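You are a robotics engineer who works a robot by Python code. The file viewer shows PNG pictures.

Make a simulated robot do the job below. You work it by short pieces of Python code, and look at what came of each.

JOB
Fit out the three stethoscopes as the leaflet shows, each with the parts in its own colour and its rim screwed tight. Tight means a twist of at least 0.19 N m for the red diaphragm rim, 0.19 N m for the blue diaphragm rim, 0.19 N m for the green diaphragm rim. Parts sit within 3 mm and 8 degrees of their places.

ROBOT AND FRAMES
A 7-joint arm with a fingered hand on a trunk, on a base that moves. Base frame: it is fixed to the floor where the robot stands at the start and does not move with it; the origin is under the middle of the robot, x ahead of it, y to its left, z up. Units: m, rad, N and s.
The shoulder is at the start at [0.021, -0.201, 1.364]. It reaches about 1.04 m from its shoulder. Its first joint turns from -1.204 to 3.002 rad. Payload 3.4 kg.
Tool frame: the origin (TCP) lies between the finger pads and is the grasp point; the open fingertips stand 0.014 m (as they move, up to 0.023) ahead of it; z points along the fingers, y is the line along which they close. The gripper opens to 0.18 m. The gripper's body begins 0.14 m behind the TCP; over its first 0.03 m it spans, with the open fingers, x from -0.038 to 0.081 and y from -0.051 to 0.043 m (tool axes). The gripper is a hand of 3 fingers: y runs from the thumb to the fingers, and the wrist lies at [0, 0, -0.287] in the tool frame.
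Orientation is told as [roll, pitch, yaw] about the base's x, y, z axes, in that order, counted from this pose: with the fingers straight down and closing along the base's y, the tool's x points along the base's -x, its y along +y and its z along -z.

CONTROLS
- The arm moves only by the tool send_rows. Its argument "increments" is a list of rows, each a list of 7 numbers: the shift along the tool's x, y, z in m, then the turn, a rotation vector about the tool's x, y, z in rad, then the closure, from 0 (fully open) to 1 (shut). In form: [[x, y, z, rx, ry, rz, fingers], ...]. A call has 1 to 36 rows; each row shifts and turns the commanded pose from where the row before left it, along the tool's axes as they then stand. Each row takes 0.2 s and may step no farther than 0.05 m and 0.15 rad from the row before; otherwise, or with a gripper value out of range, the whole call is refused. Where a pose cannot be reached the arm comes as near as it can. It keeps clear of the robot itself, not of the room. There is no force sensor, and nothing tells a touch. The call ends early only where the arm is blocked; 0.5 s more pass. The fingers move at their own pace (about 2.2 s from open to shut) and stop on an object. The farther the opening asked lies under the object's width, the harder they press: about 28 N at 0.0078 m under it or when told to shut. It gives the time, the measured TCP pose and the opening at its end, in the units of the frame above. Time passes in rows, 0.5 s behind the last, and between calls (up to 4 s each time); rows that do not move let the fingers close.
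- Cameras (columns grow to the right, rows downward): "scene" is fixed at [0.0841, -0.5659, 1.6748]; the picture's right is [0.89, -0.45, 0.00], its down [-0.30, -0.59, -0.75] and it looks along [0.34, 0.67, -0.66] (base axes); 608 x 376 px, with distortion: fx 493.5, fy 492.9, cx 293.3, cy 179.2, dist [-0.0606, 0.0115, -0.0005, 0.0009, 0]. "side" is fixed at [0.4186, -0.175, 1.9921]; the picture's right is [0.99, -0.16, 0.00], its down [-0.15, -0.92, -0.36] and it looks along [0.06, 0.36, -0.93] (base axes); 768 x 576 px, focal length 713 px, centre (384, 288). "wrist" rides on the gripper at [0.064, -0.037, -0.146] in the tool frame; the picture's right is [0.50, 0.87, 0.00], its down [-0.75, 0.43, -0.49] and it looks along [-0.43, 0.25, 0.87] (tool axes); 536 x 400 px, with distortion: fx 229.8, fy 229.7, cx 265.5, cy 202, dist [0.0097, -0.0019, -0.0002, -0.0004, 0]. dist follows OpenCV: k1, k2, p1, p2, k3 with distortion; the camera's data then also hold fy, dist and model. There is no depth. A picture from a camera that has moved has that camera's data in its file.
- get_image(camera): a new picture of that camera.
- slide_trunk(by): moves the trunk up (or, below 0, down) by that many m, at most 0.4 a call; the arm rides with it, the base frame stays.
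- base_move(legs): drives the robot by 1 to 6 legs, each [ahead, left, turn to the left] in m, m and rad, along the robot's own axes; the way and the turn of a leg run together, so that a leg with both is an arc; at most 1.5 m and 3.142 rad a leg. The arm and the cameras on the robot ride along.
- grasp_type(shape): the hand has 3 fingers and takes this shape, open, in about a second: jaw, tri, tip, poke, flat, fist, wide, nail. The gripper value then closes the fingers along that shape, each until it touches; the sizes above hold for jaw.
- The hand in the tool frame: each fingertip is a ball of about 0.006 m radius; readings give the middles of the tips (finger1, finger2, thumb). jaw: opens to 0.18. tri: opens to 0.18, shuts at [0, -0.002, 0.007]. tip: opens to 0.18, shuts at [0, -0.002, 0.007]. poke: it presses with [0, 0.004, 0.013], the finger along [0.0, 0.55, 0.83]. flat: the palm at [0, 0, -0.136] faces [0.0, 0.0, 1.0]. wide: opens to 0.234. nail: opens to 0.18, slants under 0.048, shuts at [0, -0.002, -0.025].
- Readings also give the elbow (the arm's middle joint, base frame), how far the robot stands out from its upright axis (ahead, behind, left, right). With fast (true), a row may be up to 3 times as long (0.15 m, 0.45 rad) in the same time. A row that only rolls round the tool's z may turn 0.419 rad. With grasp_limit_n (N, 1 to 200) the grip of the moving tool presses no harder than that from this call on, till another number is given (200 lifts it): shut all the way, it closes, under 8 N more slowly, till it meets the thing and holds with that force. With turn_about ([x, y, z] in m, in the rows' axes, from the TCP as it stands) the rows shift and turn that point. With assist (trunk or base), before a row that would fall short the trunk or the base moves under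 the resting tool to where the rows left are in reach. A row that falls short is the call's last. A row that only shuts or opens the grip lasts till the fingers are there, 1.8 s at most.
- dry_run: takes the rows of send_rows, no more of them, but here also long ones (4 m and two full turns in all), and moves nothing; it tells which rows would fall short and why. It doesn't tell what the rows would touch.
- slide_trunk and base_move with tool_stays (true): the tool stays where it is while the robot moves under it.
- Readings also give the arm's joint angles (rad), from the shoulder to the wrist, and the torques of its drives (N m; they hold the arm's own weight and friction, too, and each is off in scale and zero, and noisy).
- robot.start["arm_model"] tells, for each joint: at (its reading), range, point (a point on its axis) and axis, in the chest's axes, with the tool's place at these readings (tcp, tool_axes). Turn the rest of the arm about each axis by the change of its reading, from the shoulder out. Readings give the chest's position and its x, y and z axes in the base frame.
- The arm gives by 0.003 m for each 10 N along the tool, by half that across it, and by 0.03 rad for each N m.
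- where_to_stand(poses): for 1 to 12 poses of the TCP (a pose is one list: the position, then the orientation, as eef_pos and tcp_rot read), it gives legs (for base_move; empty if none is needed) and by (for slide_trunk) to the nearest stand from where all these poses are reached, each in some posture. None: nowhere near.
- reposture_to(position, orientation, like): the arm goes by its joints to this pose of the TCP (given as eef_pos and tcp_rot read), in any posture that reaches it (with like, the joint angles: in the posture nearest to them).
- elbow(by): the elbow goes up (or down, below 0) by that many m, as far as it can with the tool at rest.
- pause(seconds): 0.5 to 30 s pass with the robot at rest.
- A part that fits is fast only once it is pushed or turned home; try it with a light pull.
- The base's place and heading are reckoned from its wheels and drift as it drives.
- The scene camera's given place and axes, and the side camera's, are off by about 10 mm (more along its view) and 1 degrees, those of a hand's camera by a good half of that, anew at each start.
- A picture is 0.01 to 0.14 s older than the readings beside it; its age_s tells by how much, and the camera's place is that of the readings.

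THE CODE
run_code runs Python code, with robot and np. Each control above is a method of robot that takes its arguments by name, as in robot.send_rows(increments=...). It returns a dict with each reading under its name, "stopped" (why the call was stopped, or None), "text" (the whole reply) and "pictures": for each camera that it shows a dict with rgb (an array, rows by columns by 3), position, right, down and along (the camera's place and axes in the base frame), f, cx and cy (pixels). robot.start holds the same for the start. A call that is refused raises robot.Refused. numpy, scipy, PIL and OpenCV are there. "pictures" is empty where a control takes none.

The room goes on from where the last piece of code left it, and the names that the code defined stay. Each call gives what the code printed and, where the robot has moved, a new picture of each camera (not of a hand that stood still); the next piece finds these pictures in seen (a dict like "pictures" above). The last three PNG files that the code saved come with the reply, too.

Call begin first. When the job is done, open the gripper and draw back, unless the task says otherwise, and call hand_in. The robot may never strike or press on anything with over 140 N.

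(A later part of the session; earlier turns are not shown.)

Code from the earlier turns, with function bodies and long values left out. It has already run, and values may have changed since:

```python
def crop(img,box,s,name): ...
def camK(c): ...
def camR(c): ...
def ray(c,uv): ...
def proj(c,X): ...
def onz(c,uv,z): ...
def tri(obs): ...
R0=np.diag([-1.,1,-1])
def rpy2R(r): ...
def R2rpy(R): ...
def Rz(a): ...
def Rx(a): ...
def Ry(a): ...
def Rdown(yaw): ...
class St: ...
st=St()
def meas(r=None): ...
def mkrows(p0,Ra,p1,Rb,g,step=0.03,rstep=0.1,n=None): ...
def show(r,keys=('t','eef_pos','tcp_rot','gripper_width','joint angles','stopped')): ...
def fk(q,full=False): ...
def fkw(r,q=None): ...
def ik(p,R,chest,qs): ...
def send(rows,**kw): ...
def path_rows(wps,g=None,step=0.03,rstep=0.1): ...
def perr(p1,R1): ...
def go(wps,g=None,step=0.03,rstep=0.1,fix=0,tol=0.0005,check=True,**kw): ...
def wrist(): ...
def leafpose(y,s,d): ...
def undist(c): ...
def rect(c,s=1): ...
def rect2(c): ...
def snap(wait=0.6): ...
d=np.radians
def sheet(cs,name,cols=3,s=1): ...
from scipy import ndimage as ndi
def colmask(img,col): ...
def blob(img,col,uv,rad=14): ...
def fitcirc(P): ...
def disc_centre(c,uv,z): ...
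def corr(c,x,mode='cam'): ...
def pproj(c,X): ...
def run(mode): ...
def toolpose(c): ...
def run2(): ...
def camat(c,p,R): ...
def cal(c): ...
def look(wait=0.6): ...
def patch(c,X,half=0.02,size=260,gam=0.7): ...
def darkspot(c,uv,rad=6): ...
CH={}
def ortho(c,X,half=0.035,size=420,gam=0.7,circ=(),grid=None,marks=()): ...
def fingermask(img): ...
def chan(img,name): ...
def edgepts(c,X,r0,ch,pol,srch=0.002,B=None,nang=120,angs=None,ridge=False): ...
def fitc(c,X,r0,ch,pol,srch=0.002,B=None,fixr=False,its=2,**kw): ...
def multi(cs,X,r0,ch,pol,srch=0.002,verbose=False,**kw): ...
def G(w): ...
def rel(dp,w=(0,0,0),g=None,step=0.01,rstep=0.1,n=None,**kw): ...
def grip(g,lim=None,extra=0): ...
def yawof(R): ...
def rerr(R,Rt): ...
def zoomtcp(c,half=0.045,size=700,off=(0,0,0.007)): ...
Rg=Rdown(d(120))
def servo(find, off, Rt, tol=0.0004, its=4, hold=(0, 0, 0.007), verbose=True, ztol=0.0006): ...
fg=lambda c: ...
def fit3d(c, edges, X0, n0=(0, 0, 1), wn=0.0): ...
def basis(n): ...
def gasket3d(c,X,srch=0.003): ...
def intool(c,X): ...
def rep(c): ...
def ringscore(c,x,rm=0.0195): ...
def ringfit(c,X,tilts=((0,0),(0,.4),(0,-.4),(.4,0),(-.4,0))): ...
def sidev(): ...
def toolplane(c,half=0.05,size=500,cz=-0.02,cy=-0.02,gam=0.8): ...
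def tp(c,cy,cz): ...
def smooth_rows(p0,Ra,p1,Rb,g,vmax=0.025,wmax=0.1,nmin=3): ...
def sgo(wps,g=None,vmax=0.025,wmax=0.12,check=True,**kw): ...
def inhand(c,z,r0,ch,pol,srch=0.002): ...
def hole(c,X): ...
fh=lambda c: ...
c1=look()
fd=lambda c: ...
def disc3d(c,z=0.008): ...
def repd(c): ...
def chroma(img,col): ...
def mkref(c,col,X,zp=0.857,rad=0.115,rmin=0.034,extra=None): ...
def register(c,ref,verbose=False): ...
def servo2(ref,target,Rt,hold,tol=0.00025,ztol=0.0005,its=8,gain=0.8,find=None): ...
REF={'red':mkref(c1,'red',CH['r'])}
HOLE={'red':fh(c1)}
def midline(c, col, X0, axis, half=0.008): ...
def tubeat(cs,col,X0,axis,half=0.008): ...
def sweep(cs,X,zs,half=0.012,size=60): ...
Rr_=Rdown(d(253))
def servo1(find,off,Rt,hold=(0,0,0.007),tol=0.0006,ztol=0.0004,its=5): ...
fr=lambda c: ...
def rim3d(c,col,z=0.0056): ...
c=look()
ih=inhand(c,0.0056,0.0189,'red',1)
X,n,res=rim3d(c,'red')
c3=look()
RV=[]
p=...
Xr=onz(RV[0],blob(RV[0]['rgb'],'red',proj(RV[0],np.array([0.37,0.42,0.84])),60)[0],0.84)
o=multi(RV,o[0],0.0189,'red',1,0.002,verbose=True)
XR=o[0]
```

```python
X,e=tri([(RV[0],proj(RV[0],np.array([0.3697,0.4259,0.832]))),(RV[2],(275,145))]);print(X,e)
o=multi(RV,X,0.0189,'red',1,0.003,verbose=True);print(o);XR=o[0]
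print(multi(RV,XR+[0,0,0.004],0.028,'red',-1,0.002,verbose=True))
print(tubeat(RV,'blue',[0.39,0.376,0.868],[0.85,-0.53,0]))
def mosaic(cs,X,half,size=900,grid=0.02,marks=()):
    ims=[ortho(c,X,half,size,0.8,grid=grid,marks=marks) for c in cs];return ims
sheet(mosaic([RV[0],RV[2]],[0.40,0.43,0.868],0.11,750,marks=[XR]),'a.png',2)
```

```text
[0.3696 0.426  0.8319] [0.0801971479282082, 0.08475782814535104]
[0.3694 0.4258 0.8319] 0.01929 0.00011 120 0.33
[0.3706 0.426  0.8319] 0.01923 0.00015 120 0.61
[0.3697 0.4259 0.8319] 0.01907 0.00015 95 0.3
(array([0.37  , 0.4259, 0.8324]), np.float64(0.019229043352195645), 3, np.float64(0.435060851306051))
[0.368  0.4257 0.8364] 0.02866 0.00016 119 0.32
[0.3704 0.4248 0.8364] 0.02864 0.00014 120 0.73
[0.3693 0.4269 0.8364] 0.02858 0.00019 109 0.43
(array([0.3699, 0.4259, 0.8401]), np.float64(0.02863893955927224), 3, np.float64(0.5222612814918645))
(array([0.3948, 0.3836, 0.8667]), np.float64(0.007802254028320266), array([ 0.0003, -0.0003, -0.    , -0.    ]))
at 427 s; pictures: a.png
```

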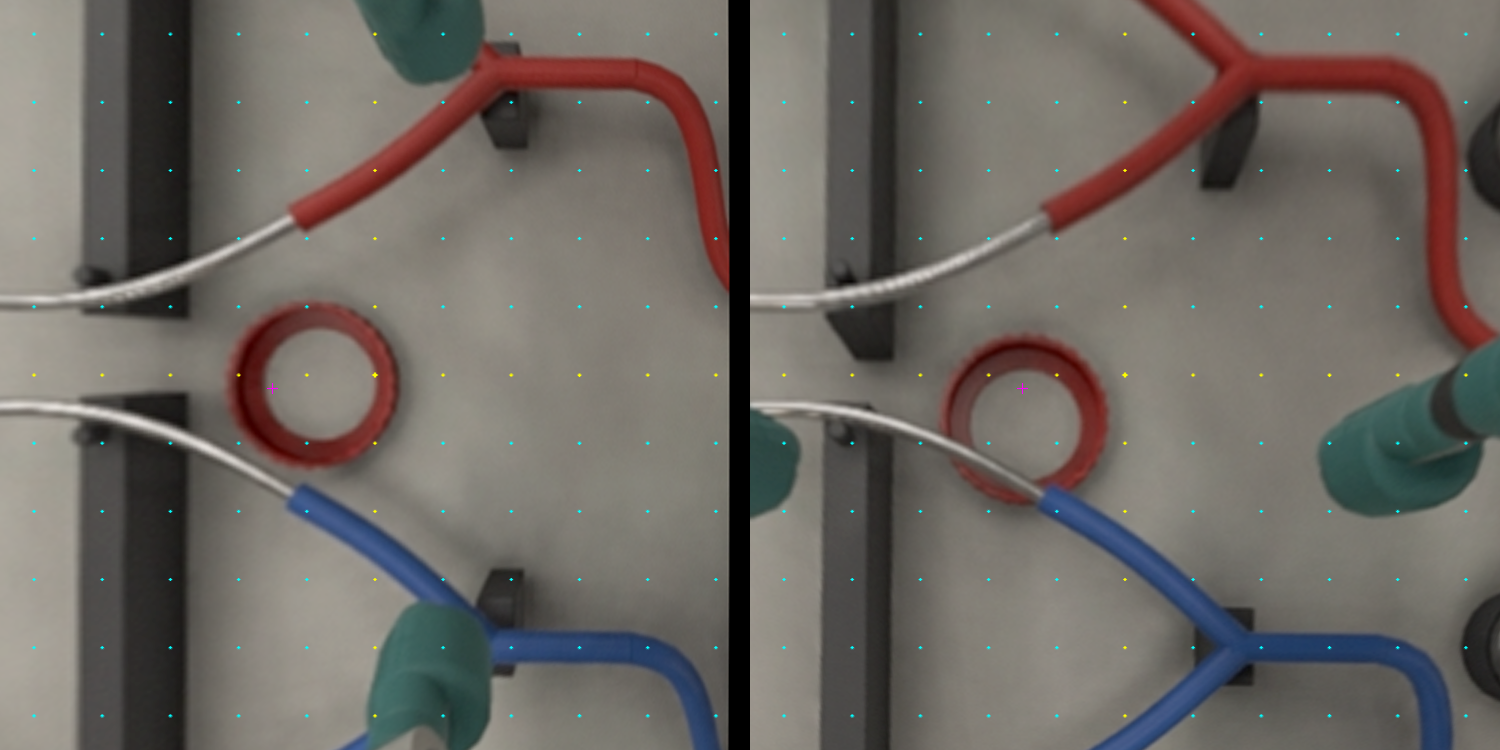

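```python
Rq=Rdown(d(155))
sgo([([0.372,0.429,0.90],Rq)],g=G(0.006),wmax=0.14)
XRf=np.array([0.370,0.4259,0.8324])
c=look();a=fitc(c,XRf+[0,0,0.0077],0.0286,'red',-1,0.003);print(a[:4],c['w'],c['P'])
tgt=np.r_[a[0][:2]+[0.002,0.0025],0.8485]
rel(np.r_[tgt[:2]-c['P'][:2],0.862-c['P'][2]],step=0.008);c=look();cs=[c];print(c['P'])
rel(tgt-c['P'],step=0.004);c=look();cs.append(c);print(c['P'],c['tips'])
sheet([zoomtcp(x,0.07,600) for x in cs],'a.png',2)
```

```text
(array([0.3699, 0.4254, 0.8401]), np.float64(0.028194412927939907), np.float64(0.00014497206601430355), 54) 0.0065 [0.3724 0.4293 0.9001]
[0.3716 0.4296 0.8621]
[0.3726 0.4273 0.848 ] [[ 0.0076  0.0044  0.007 ]
 [-0.0077  0.0037  0.0067]
 [-0.0001 -0.0099  0.0063]]
at 436 s; pictures: scene, wrist, side, a.png
```

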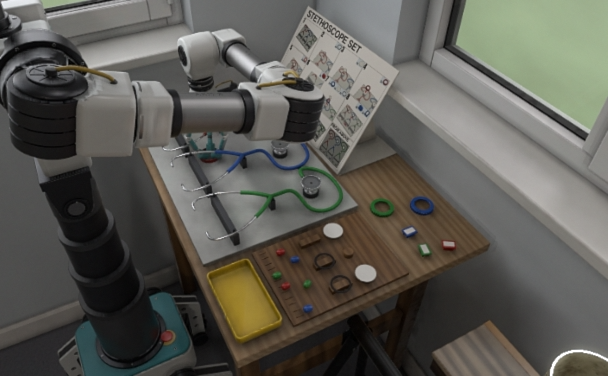

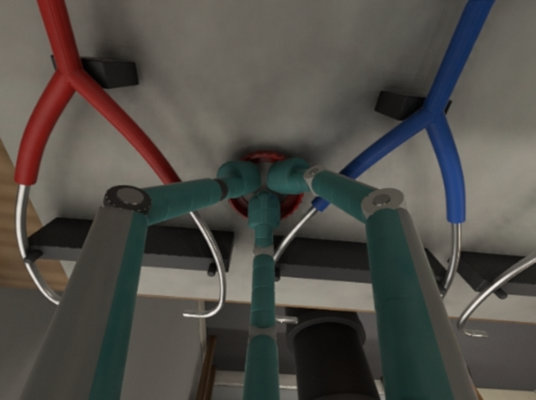

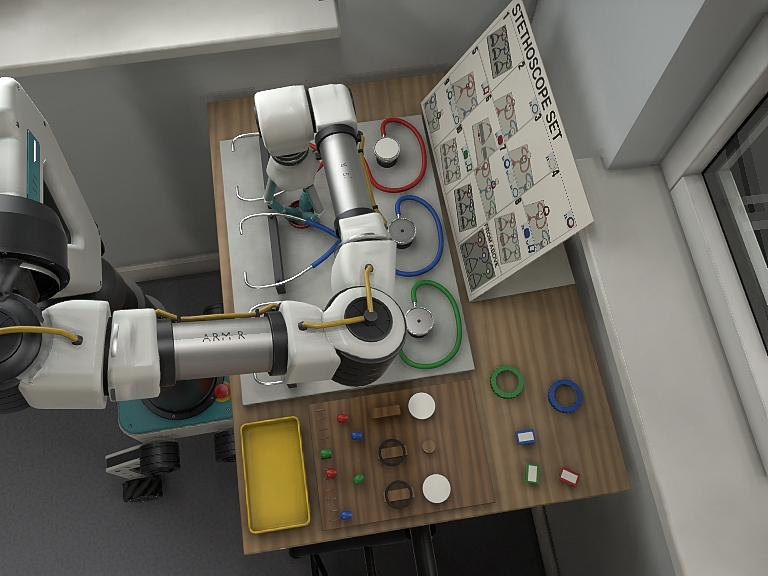

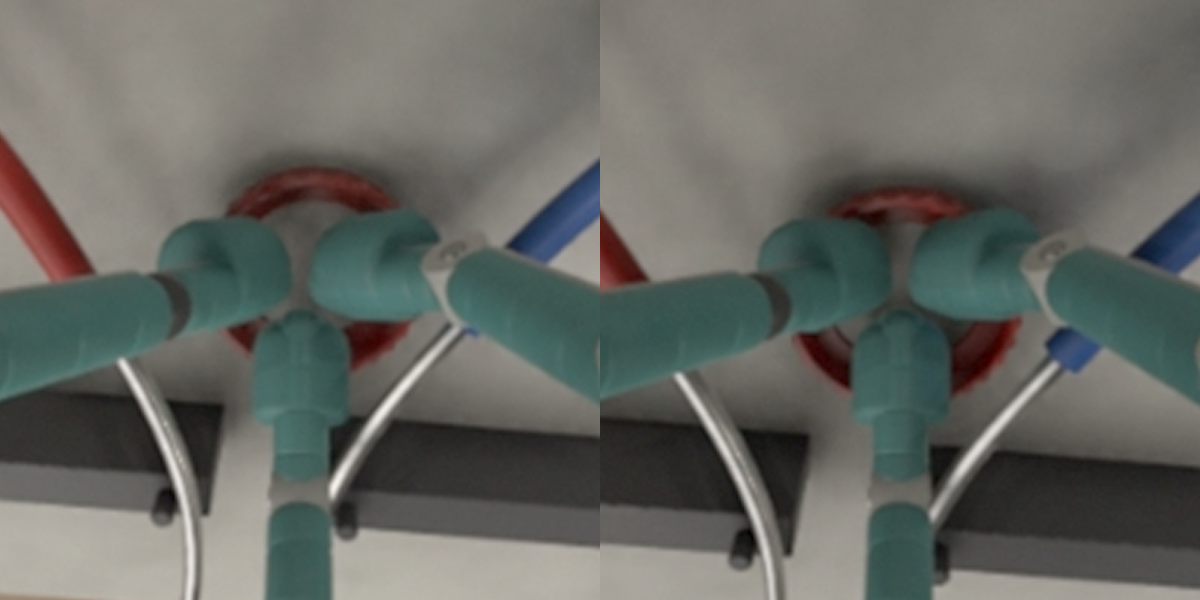

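```python
rel([0.056,0.009,0],step=0.004);c=look();cs=[c];print(c['P'],c['tips'])
rel([-0.008,-0.001,0],step=0.004);rel([0,0,0.035],step=0.007)
grip(G(0.068));c=look();cs.append(c)
b=blob(c['rgb'],'red',proj(c,np.array([0.416,0.435,0.838])),25);X=onz(c,b[0],0.837);print(X)
a=fitc(c,np.r_[X[:2],0.8324],0.0192,'red',1,0.003);print(a[:4]);XRf=a[0]
sheet([zoomtcp(x,0.07,600) for x in cs],'a.png',2)
```

```text
[0.4276 0.4355 0.8477] [[ 0.0085  0.0045  0.0069]
 [-0.0077  0.0037  0.0067]
 [-0.0001 -0.0099  0.0063]]
[0.4184 0.4274 0.837 ]
(array([0.4181, 0.4271, 0.8324]), np.float64(0.01931286346592974), np.float64(0.00025131777087173887), 38)
at 445 s; pictures: scene, wrist, side, a.png
```

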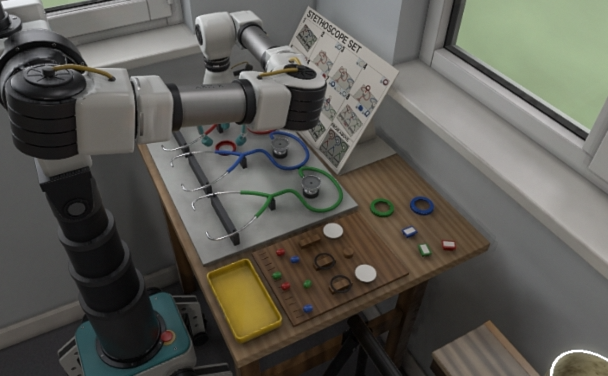

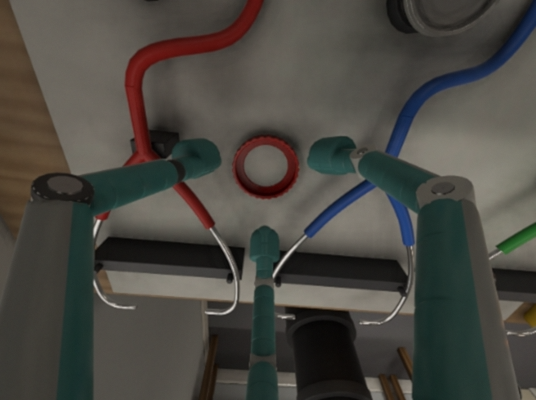

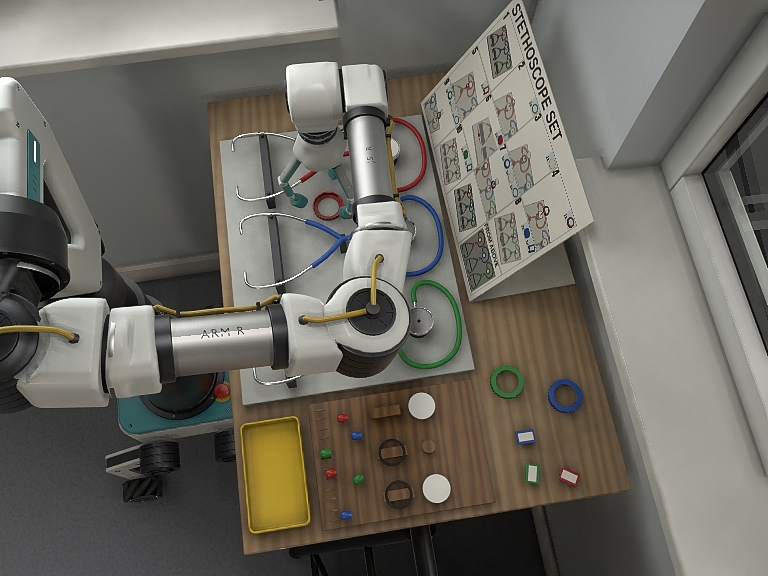

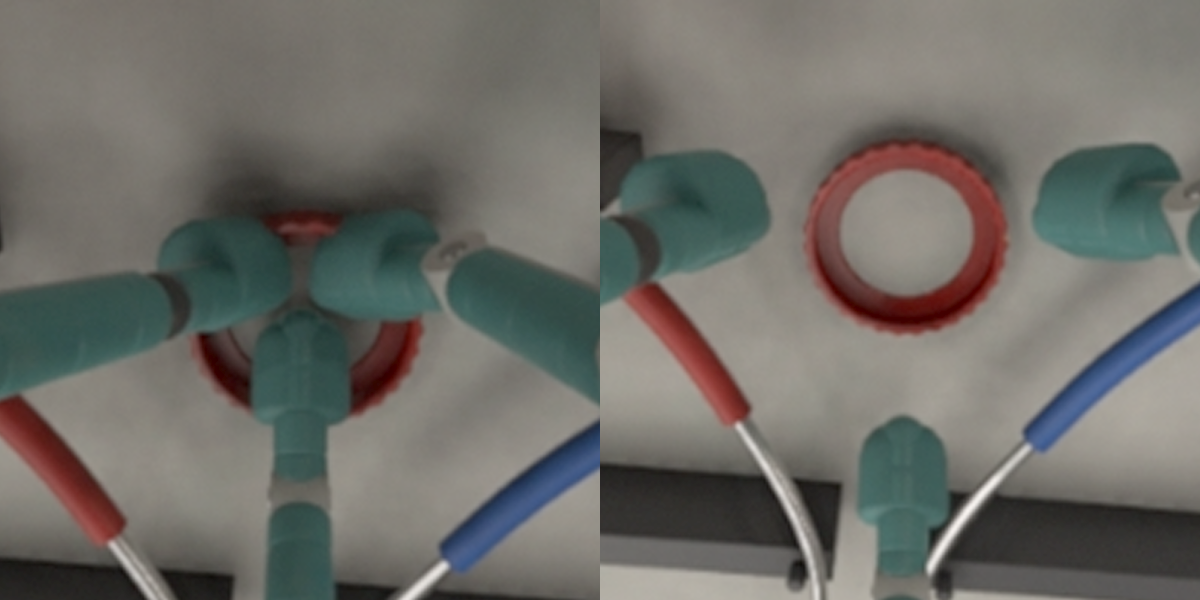

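```python
def frim(c):
    a=fitc(c,XRf,0.0192,'red',1,0.003)
    return a[0]
c,e=servo1(frim,[0,0,0.018],Rq,its=2,ztol=0.001)
def jac(r=None):
    r=r or st.r;q=np.array(r['joint angles']);p,R,pts,axs=fk(q,True);C=np.array(r['chest axes']).T
    return np.array([np.r_[C@np.cross(a,p-o),C@a] for o,a in zip(pts,axs)])
def tq(n=4):
    T=[]
    for i in range(n):
        st.r=robot.pause(seconds=0.5);T.append(st.r['joint torques'])
    return np.mean(T,0)
rel([e[0],e[1],0.8485-c['P'][2]],step=0.003)
t0=None
for i in range(7):
    t=tq(3);c=look(0);t0=t if t0 is None else t0
    F=np.linalg.lstsq(jac()[:,:3],t-t0,rcond=None)[0]
    print(i,c['P'],'tips z',c['tips'][:,2],'R',np.linalg.norm(c['tips'][:,:2],axis=1),'dT',(t-t0).round(2),'F',F.round(1))
    if F[2]<-5: break
    rel([0,0,-0.001])
```

```text
servo err mm [ -2.13  -6.74 -24.95] rot [ 0.0014 -0.0043 -0.0058]
servo err mm [ 0.95 -1.42 -0.  ] rot [-0.0003 -0.0045 -0.0058]
0 [0.4186 0.4267 0.8491] tips z [0.0071 0.007  0.0069] R [0.0403 0.0408 0.0401] dT [0. 0. 0. 0. 0. 0. 0.] F [0. 0. 0.]
1 [0.4185 0.4271 0.8478] tips z [0.0071 0.007  0.0069] R [0.0403 0.0408 0.0401] dT [-0.11  0.22 -0.11  0.03  0.   -0.01 -0.  ] F [-0.  -0.3 -0.2]
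2 [0.4177 0.4274 0.8461] tips z [0.0071 0.007  0.0069] R [0.0403 0.0408 0.0401] dT [-0.69  0.73 -1.   -0.06 -0.12  0.06  0.01] F [-0.1 -1.  -1.8]
3 [0.4172 0.4267 0.8459] tips z [0.0071 0.007  0.0069] R [0.0403 0.0408 0.0401] dT [-1.58  0.62 -1.76 -0.43 -0.22  0.06  0.02] F [-0.1 -0.5 -4.3]
4 [0.4173 0.4268 0.846 ] tips z [0.0071 0.007  0.0069] R [0.0403 0.0408 0.0401] dT [-2.87  1.3  -2.43 -0.84 -0.43 -0.01 -0.  ] F [ 0.2 -0.5 -7.3]
at 458 s; pictures: scene, wrist, side
```

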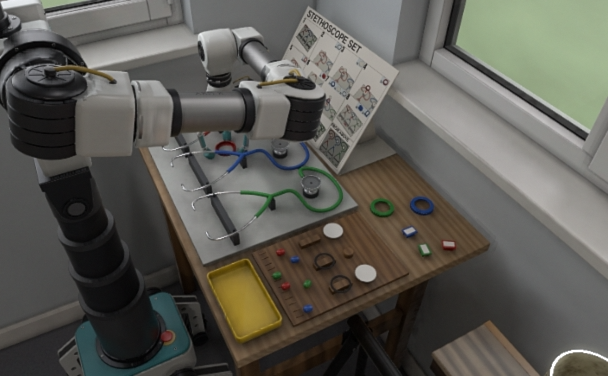

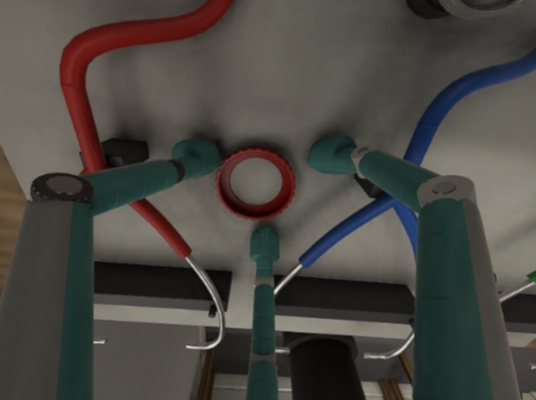

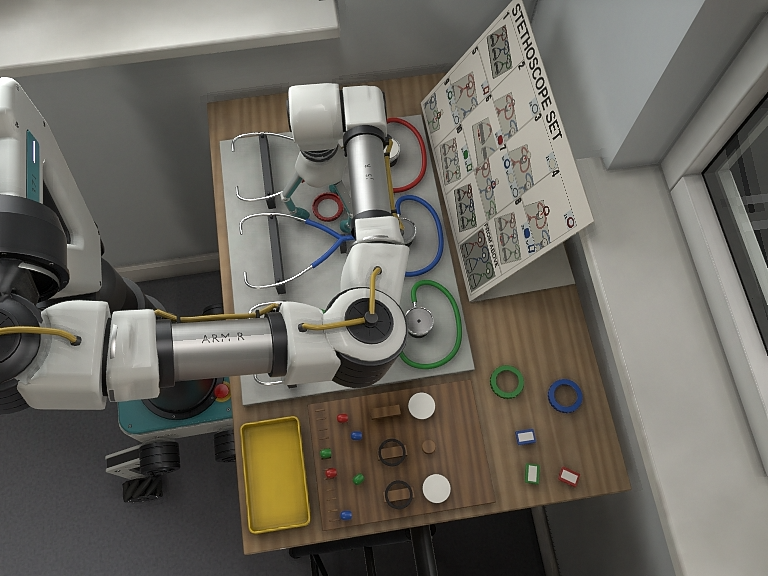

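```python
rel([0,0,0.0045],step=0.002)
def rimpos(c,col='red',z=0.8368,guess=None):
    g=proj(c,c['P']+c['R']@np.array([0,0,0.01])) if guess is None else proj(c,np.array(guess))
    b=blob(c['rgb'],col,g,25);return onz(c,b[0],z)
def frim(c):
    X=rimpos(c);a=fitc(c,np.r_[X[:2],0.8324],0.0192,'red',1,0.003);return a[0]
c=look();print(rimpos(c),frim(c))
c,e=servo1(frim,[0,0,0.0085],Rq,its=3,tol=0.0008,ztol=0.0006)
rel([0,0,0.8468-c['P'][2]]);c=look();print(c['P']);cs=[c]
def rimrep(c,z=0.0142):
    X=c['P']+c['R']@np.array([0,0,z]);X0=rimpos(c,z=X[2]+0.0045);a=fitc(c,np.r_[X0[:2],X[2]],0.0192,'red',1,0.003);X=a[0];n=np.array([0,0,1.])
    for it in range(2): X,n,res=fit3d(c,[(edgepts(c,X,0.0192,'red',1,0.0012,basis(n))[1],0.0192)],X,n)
    print(st.r['t'],'fixed z',intool(c,a[0]),'3d',intool(c,X),c['R'].T@n,'w',c['w'],'R',np.linalg.norm(c['tips'][:,:2],axis=1),c['tips'][:,2]);cs.append(c)
rimrep(c)
grip(1.0,lim=6,extra=1);rimrep(look())
rel([0,0,0.003],step=0.002)
for w in(0.5,3,3,3,3): rimrep(look(w))
sheet([zoomtcp(x,0.05,380) for x in cs],'a.png',4)
```

```text
[0.4214 0.4188 0.8368] [0.4223 0.4177 0.8324]
servo err mm [ 4.72 -9.19  0.63] rot [ 0.0002 -0.0036 -0.0062]
servo err mm [-6.12 -6.17 -0.71] rot [ 0.0002 -0.0034 -0.006 ]
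servo err mm [-2.67 -6.8  -1.79] rot [ 0.0027 -0.0025  0.0082]
[0.4205 0.4157 0.8483]
466.0 fixed z [-0.0001  0.0077  0.0143] 3d [0.0019 0.0071 0.0105] [-0.1192  0.1365 -0.9834] w 0.0674 R [0.0403 0.0387 0.0408] [0.0071 0.0068 0.0066]
467.9 fixed z [-0.0005  0.0059  0.0143] 3d [-0.0026  0.0071  0.0177] [ 0.0015 -0.0433 -0.9991] w 0.0549 R [0.0214 0.0339 0.0386] [0.007  0.0065 0.0071]
469.1 fixed z [-0.0018  0.0066  0.0142] 3d [-0.0026  0.0067  0.0161] [ 0.0618  0.0094 -0.998 ] w 0.0549 R [0.0214 0.0339 0.0399] [0.007  0.0065 0.0068]
472.1 fixed z [0.0004 0.0061 0.0142] 3d [0.002  0.0044 0.0092] [-0.1863 -0.1131 -0.976 ] w 0.055 R [0.0218 0.0339 0.0399] [0.0071 0.0065 0.0068]
475.1 fixed z [0.0001 0.0076 0.0142] 3d [0.0048 0.0058 0.0051] [-0.0243  0.1308 -0.9911] w 0.0549 R [0.0218 0.0339 0.0399] [0.0071 0.0065 0.0068]
478.1 fixed z [0.0001 0.0055 0.0142] 3d [-0.001   0.006   0.0167] [-0.0213 -0.0577 -0.9981] w 0.0549 R [0.0218 0.0339 0.0399] [0.0071 0.0065 0.0068]
481.1 fixed z [-0.0005  0.0061  0.0142] 3d [0.0024 0.0048 0.0079] [-0.054   0.0455 -0.9975] w 0.0549 R [0.0218 0.0339 0.0399] [0.0071 0.0065 0.0068]
at 481 s; pictures: scene, wrist, side, a.png
```

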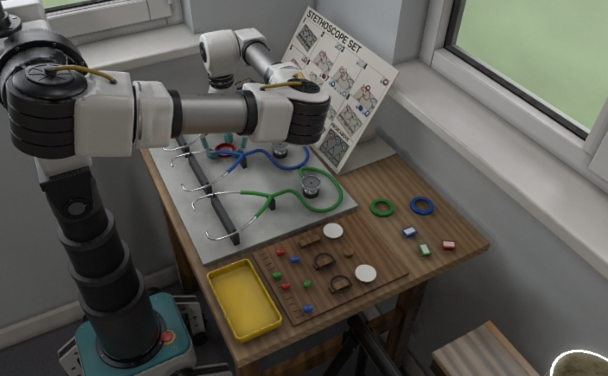

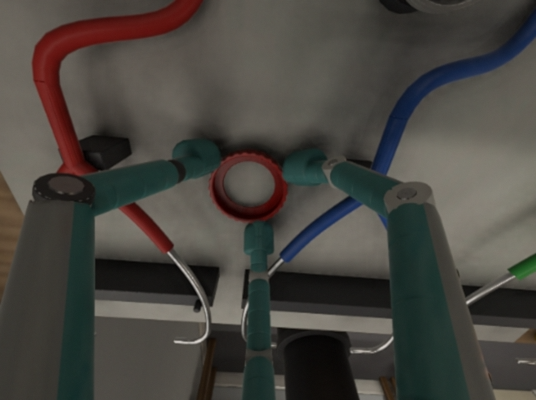

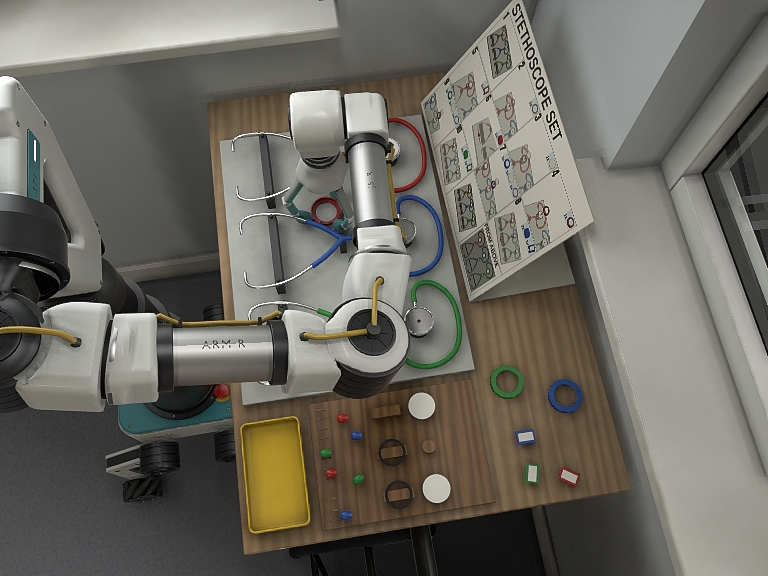

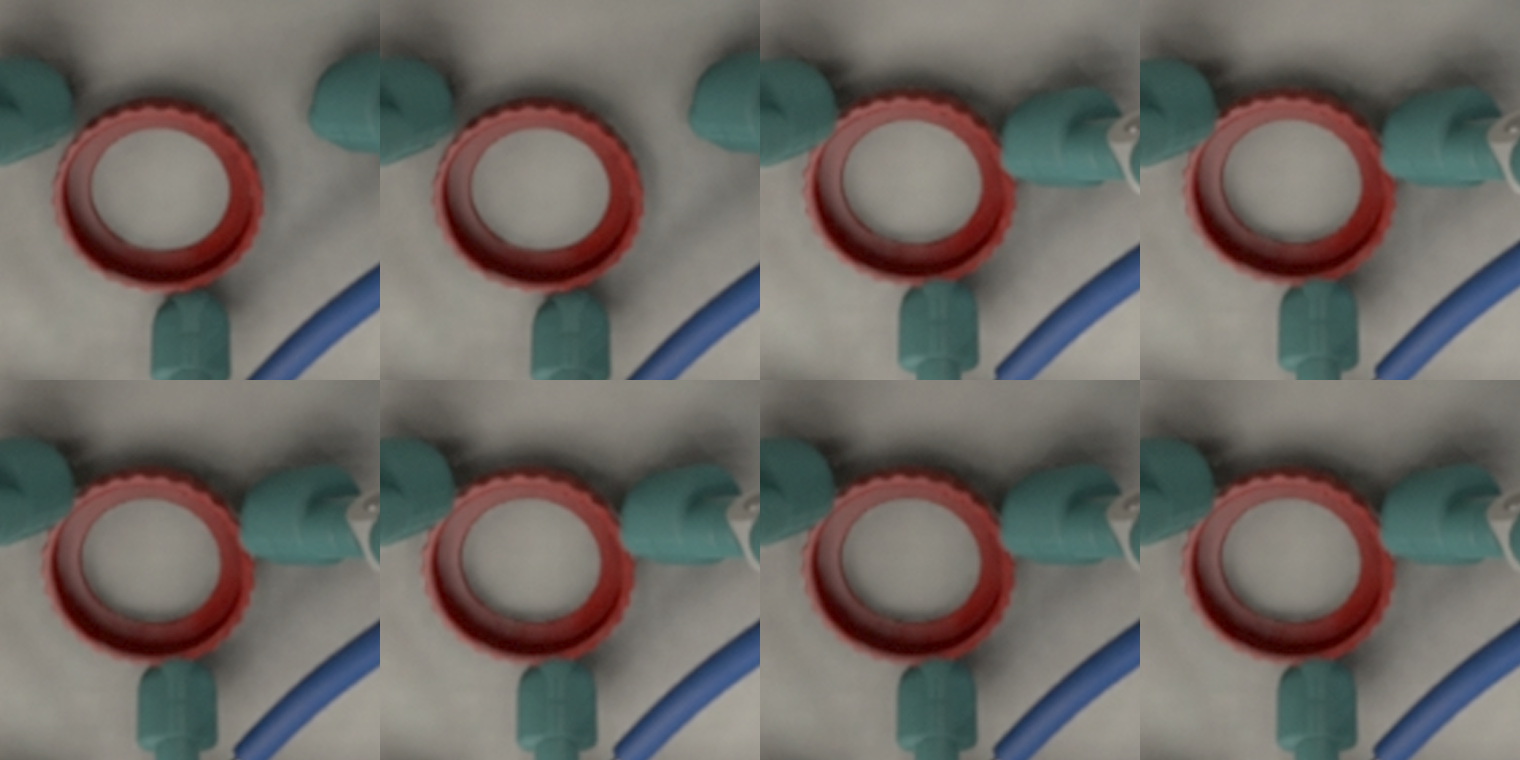

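```python
rel([0,0,-0.004],step=0.002);grip(G(0.074));rel([0,0,0.022],step=0.005)
def colblob(c,col,uv,thr=0.14,rad=25,maxr=60):
    m=(chroma(c['rgb'],col)>thr)&~fingermask(c['rgb']) if col!='green' else (chroma(c['rgb'],col)>thr)&(c['rgb'][...,1]>1.25*c['rgb'][...,2].astype(float))
    m=ndi.binary_fill_holes(m);lab,n=ndi.label(m)
    cs_=np.array(ndi.center_of_mass(m,lab,range(1,n+1)))[:,::-1];ar=ndi.sum(m,lab,range(1,n+1))
    dd=np.linalg.norm(cs_-uv,axis=1)+(ar<40)*1e3;i=dd.argmin();assert dd[i]<rad,dd[i]
    return cs_[i],lab==i+1
def rimpos(c,col='red',z=0.8368,guess=None):
    g=proj(c,c['P']+c['R']@np.array([0,0,0.01])) if guess is None else proj(c,np.array(guess))
    return onz(c,colblob(c,col,g)[0],z)
def frim(c,z=0.8324,guess=None):
    X=rimpos(c,z=z+0.0044,guess=guess);a=fitc(c,np.r_[X[:2],z],0.0192,'red',1,0.002);assert a[3]>80 and a[2]<0.0002,a[:4];return a[0]
c=look();print(rimpos(c),frim(c),c['P'])
sheet([ortho(c,frim(c),0.05,600,circ=(0.0192,))],'a.png',1)
```

```text
[0.4153 0.4257 0.8368] [0.4136 0.4256 0.8324] [0.416  0.4152 0.8672]
at 486 s; pictures: scene, wrist, side, a.png
```

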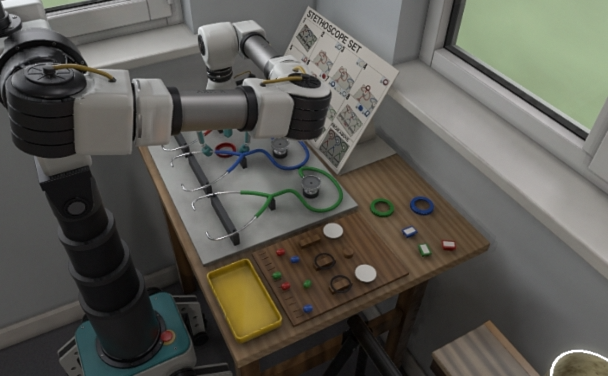

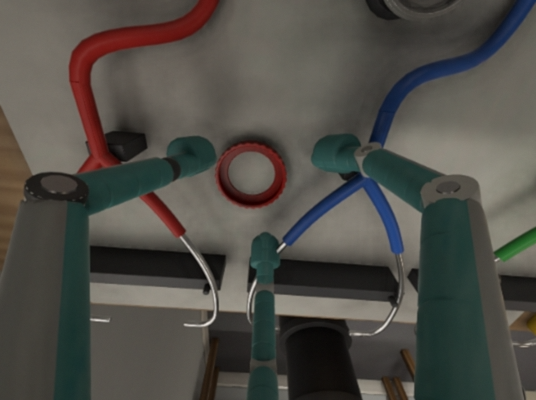

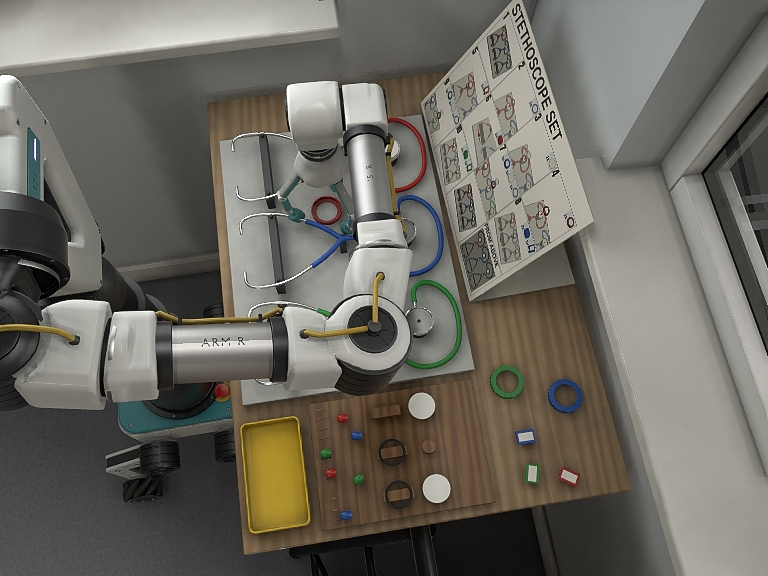

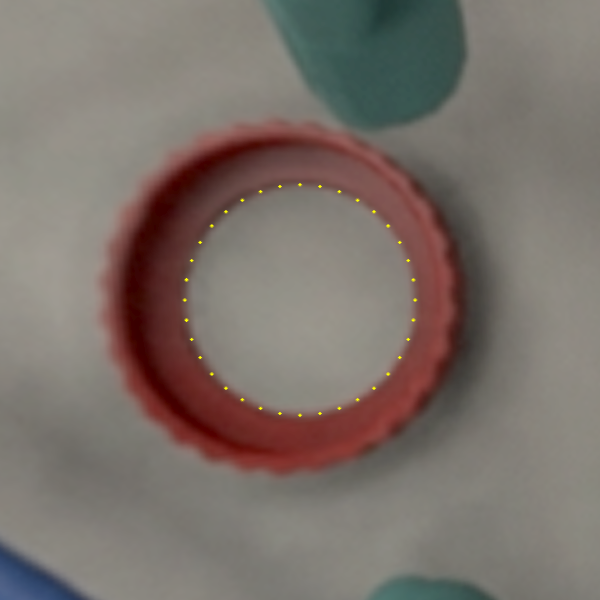

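```python
c,e=servo1(frim,[0,0,0.020],Rq,its=3,tol=0.0008,ztol=0.001)
grip(G(0.066))
rel([e[0],e[1],0.8475-c['P'][2]],step=0.004)
c,e=servo1(frim,[0,0,0.0074],Rq,its=3,tol=0.0007,ztol=0.0004)
cs=[]
def rimrep(c,z=0.0144):
    X=c['P']+c['R']@np.array([0,0,z]);B=np.stack([c['R'][:,0],-c['R'][:,1],-c['R'][:,2]],1)
    a=fitc(c,X,0.0192,'red',1,0.003,B=B);X=a[0];n=-c['R'][:,2];cs.append(c)
    ct=camat(c,np.zeros(3),R0);X=R0@intool(c,a[0]);n=np.array([0,0,1.])
    for it in range(2): X,n,res=fit3d(ct,[(edgepts(ct,X,0.0192,'red',1,0.0012,basis(n))[1],0.0192)],X,n)
    print(st.r['t'],'fixed z',intool(c,a[0]),round(a[1],5),'3d',R0@X,R0@n,'w',c['w'],'R',np.linalg.norm(c['tips'][:,:2],axis=1),c['tips'][:,2])
rimrep(c)
grip(1.0,lim=6,extra=1);rimrep(look())
rel([0,0,0.004],step=0.002)
for w in(0.5,4,4): rimrep(look(w))
for k in range(3):
    rel([0.01,0,0],[0,0,0.25],n=3);rel([-0.01,0,0],[0,0,-0.25],n=3);rimrep(look(0.5))
sheet([zoomtcp(x,0.05,380) for x in cs],'a.png',4)
```

```text
servo err mm [-1.45 10.58 -7.97] rot [-0.0017 -0.0024  0.0064]
servo err mm [0.55 3.79 0.05] rot [ 0.0001 -0.0045 -0.0059]
servo err mm [-0.34 -0.34  1.8 ] rot [-0.0003 -0.0043 -0.0064]
servo err mm [ 0.29 -0.45 -1.36] rot [-0.0003 -0.0045 -0.0063]
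servo err mm [-0.55  0.45 -0.51] rot [-0.0003 -0.0033 -0.0065]
servo err mm [-0.53 -0.58 -1.39] rot [-0.0005 -0.0042 -0.0066]
494.2 fixed z [0.0004 0.0004 0.0144] 0.01905 3d [-0.0004  0.0008  0.0164] [ 0.0212 -0.0075 -0.9997] w 0.0672 R [0.0391 0.04   0.0403] [0.0074 0.0069 0.0068]
495.8 fixed z [-0.0007  0.0002  0.0144] 0.01913 3d [-0.0008  0.0002  0.0146] [-0.0054  0.0068 -1.    ] w 0.0538 R [0.0322 0.0327 0.033 ] [0.0066 0.0075 0.0072]
497.2 fixed z [-0.0004  0.0001  0.0144] 0.01893 3d [-0.0012  0.0006  0.0162] [-0.0086  0.007  -0.9999] w 0.0538 R [0.0322 0.0327 0.033 ] [0.0066 0.0075 0.0072]
501.2 fixed z [-0.0006  0.0003  0.0144] 0.01884 3d [-0.0017  0.0008  0.0168] [-0.0189 -0.004  -0.9998] w 0.054 R [0.0315 0.0331 0.0321] [0.0068 0.008  0.0058]
505.2 fixed z [-0.0007  0.0003  0.0144] 0.01884 3d [-0.0016  0.0008  0.0167] [-0.0213 -0.001  -0.9998] w 0.054 R [0.0315 0.0331 0.0321] [0.0068 0.008  0.0058]
507.8 fixed z [-0.0005  0.0006  0.0144] 0.01887 3d [-0.0014  0.001   0.0164] [-0.0208  0.0019 -0.9998] w 0.054 R [0.0315 0.0326 0.0321] [0.0068 0.0077 0.0058]
510.9 fixed z [-0.0005  0.0004  0.0144] 0.01886 3d [-0.0015  0.001   0.0166] [-0.0146  0.0094 -0.9998] w 0.054 R [0.0315 0.0325 0.0321] [0.0068 0.007  0.0058]
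513.7 fixed z [-0.0005  0.0005  0.0144] 0.01885 3d [-0.0015  0.001   0.0166] [-0.0103  0.0151 -0.9998] w 0.054 R [0.0315 0.0325 0.0321] [0.0068 0.007  0.0058]
at 514 s; pictures: scene, wrist, side, a.png
```

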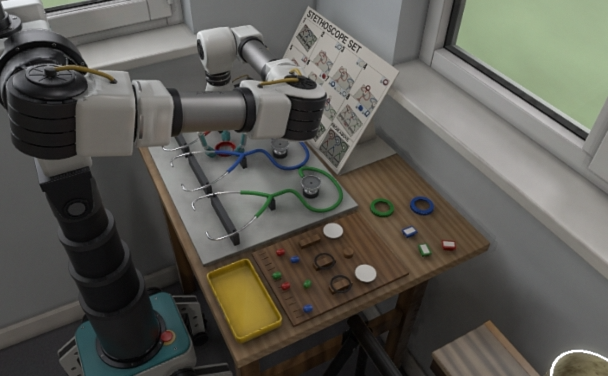

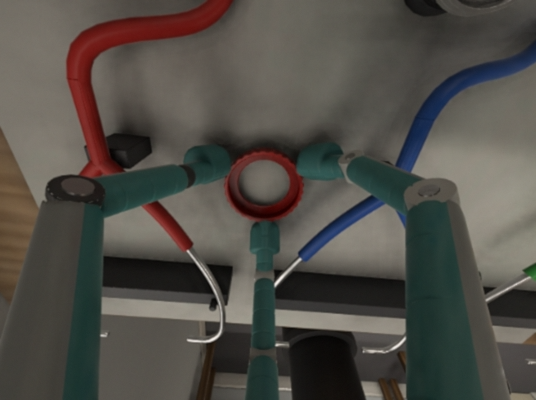

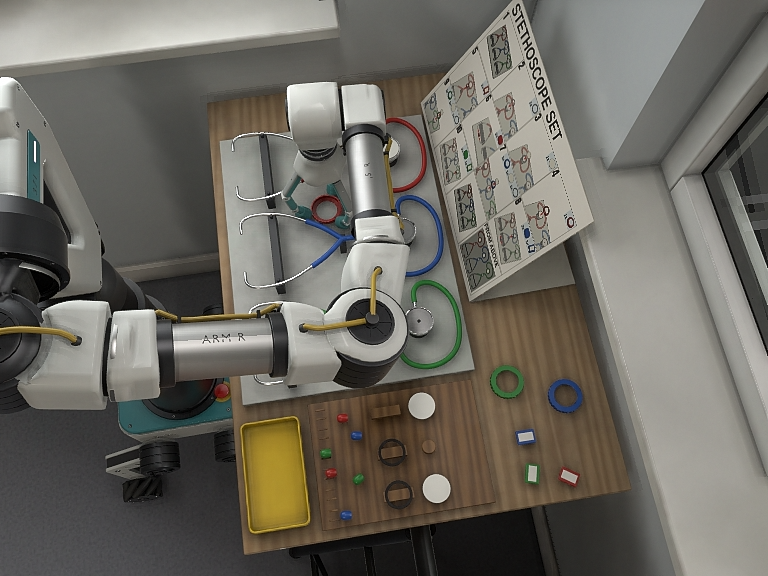

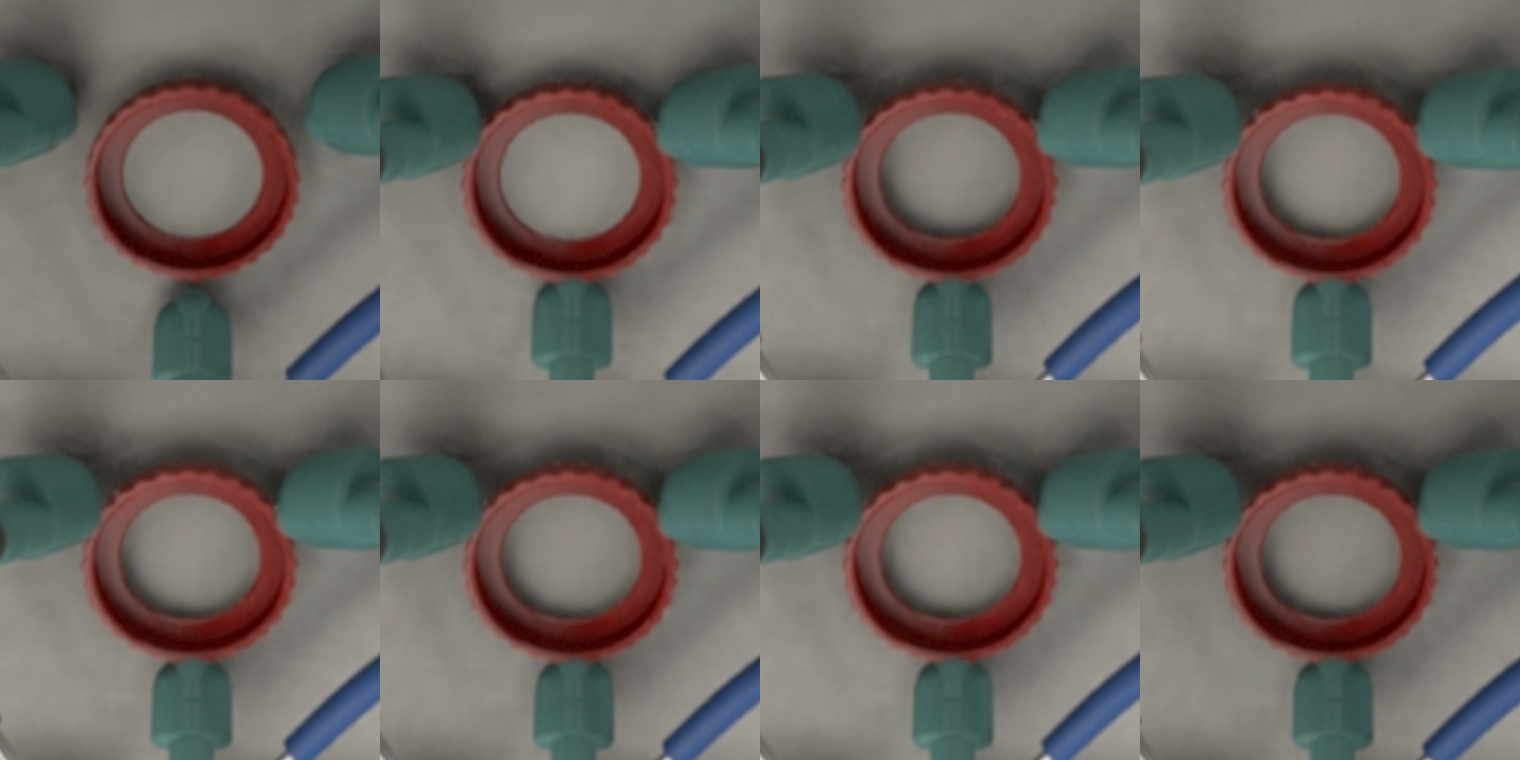

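```python
cs=[]
p,R=meas();Rb=Rdown(d(180))
sgo([(np.r_[p[:2],0.90],R)],vmax=0.02);rimrep(look(0.5))
BAR=np.array([0.4593,0.0466,0.8392])
for y in(0.27,0.10):
    sgo([([0.43,y,0.90],Rdown(d(170)))],vmax=0.025);rimrep(look(0.5))
sgo([(np.r_[BAR[:2],0.90],Rb),(np.r_[BAR[:2],0.862],Rb)],vmax=0.02);c=look();rimrep(c)
sheet([zoomtcp(c,0.07,600),ortho(c,BAR,0.06,600,grid=0.01)],'a.png',2)
```

```text
515.4 fixed z [-0.0008  0.0005  0.0144] 0.01904 3d [-0.0014  0.0008  0.0158] [ 0.0048 -0.0042 -1.    ] w 0.054 R [0.0315 0.0325 0.0321] [0.0068 0.007  0.0058]
518.4 fixed z [-0.001   0.0003  0.0144] 0.01912 3d [-0.0013  0.0005  0.0152] [ 0.0177  0.0208 -0.9996] w 0.054 R [0.0315 0.0328 0.0321] [0.0068 0.0065 0.0058]
521.6 fixed z [-0.0009  0.0002  0.0144] 0.01898 3d [-0.0017  0.0006  0.0164] [ 0.0044 -0.0034 -1.    ] w 0.0542 R [0.0315 0.0335 0.0321] [0.0068 0.007  0.0058]
524.8 fixed z [-0.0008  0.0004  0.0144] 0.01873 3d [-0.0024  0.0012  0.018 ] [-0.0082 -0.0025 -1.    ] w 0.0542 R [0.0315 0.0335 0.0321] [0.0068 0.007  0.0058]
at 525 s; pictures: scene, wrist, side, a.png
```

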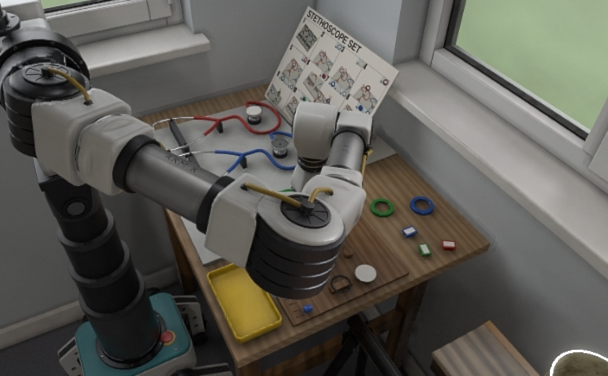

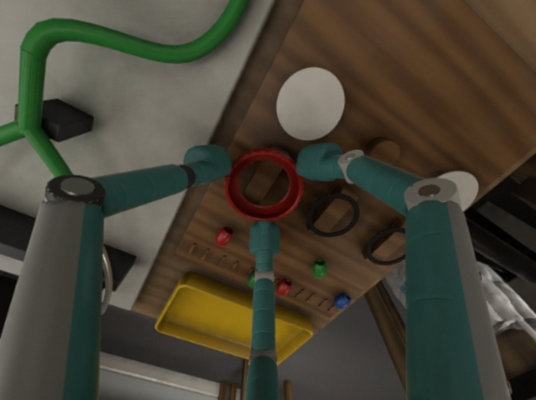

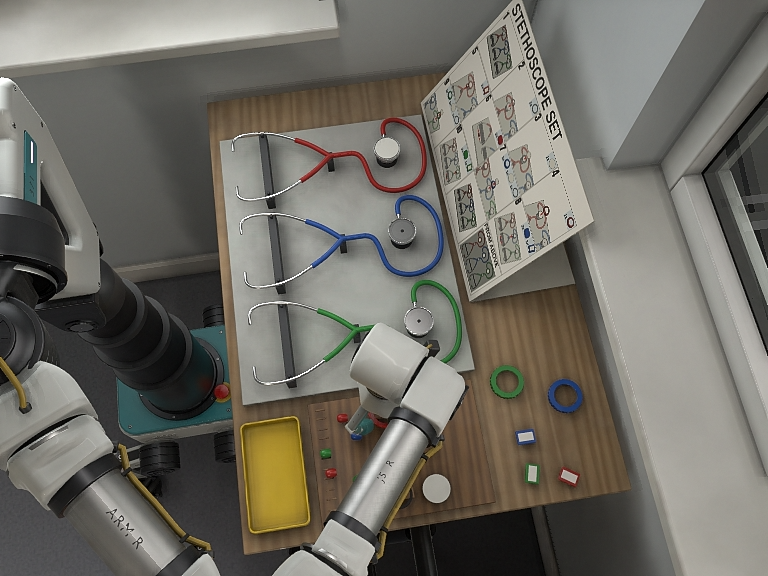

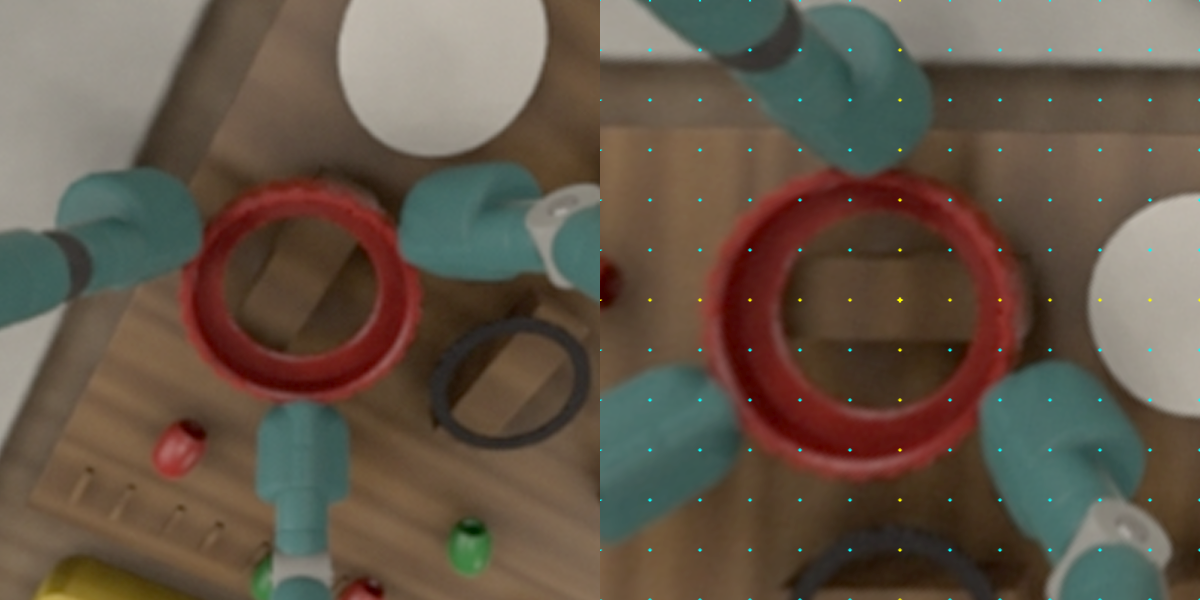

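```python
def force(t,t0): return -np.linalg.lstsq(jac()[:,:3]/np.array([1,1,1,.7,.3,.3,.3])[:,None],(t-t0)/np.array([1,1,1,.7,.3,.3,.3]),rcond=None)[0]
def push(dp,n,Fmax,t0=None,verbose=True,cb=None,nt=2):
    # n steps of dp; stop when the force against the motion passes Fmax
    dp=np.array(dp,float);u=dp/np.linalg.norm(dp)
    if t0 is None: t0=tq(3)
    for i in range(n):
        rel(dp);F=force(tq(nt),t0);p,_=meas()
        if verbose: print(i,'P',p,'F',F.round(1),'t7',st.r['joint torques'][6],cb() if cb else '')
        if -F@u>Fmax: return True,t0,F
    return False,t0,F
rel([0,0,0.8575-c['P'][2]],step=0.003)
push([0,0,-0.001],6,1.2)
grip(G(0.065));c=look()
XB=fitc(c,BAR+[0,0,0.0009],0.0190,'red',1,0.003);print(XB[:4],c['P'])
sheet([zoomtcp(c,0.06,600),ortho(c,XB[0],0.05,600,circ=(0.019,))],'a.png',2)
```

```text
0 P [0.4594 0.0471 0.8563] F [ 0.1 -0.  -0.5] t7 0.14 
1 P [0.4575 0.0474 0.854 ] F [0.3 0.  0.5] t7 0.13 
2 P [0.4577 0.0476 0.8536] F [-0.7 -0.5  2.2] t7 0.14 
(array([0.4591, 0.0463, 0.8401]), np.float64(0.01891104830000069), np.float64(0.00010685801190267116), 120) [0.4603 0.0468 0.8539]
at 534 s; pictures: scene, wrist, side, a.png
```

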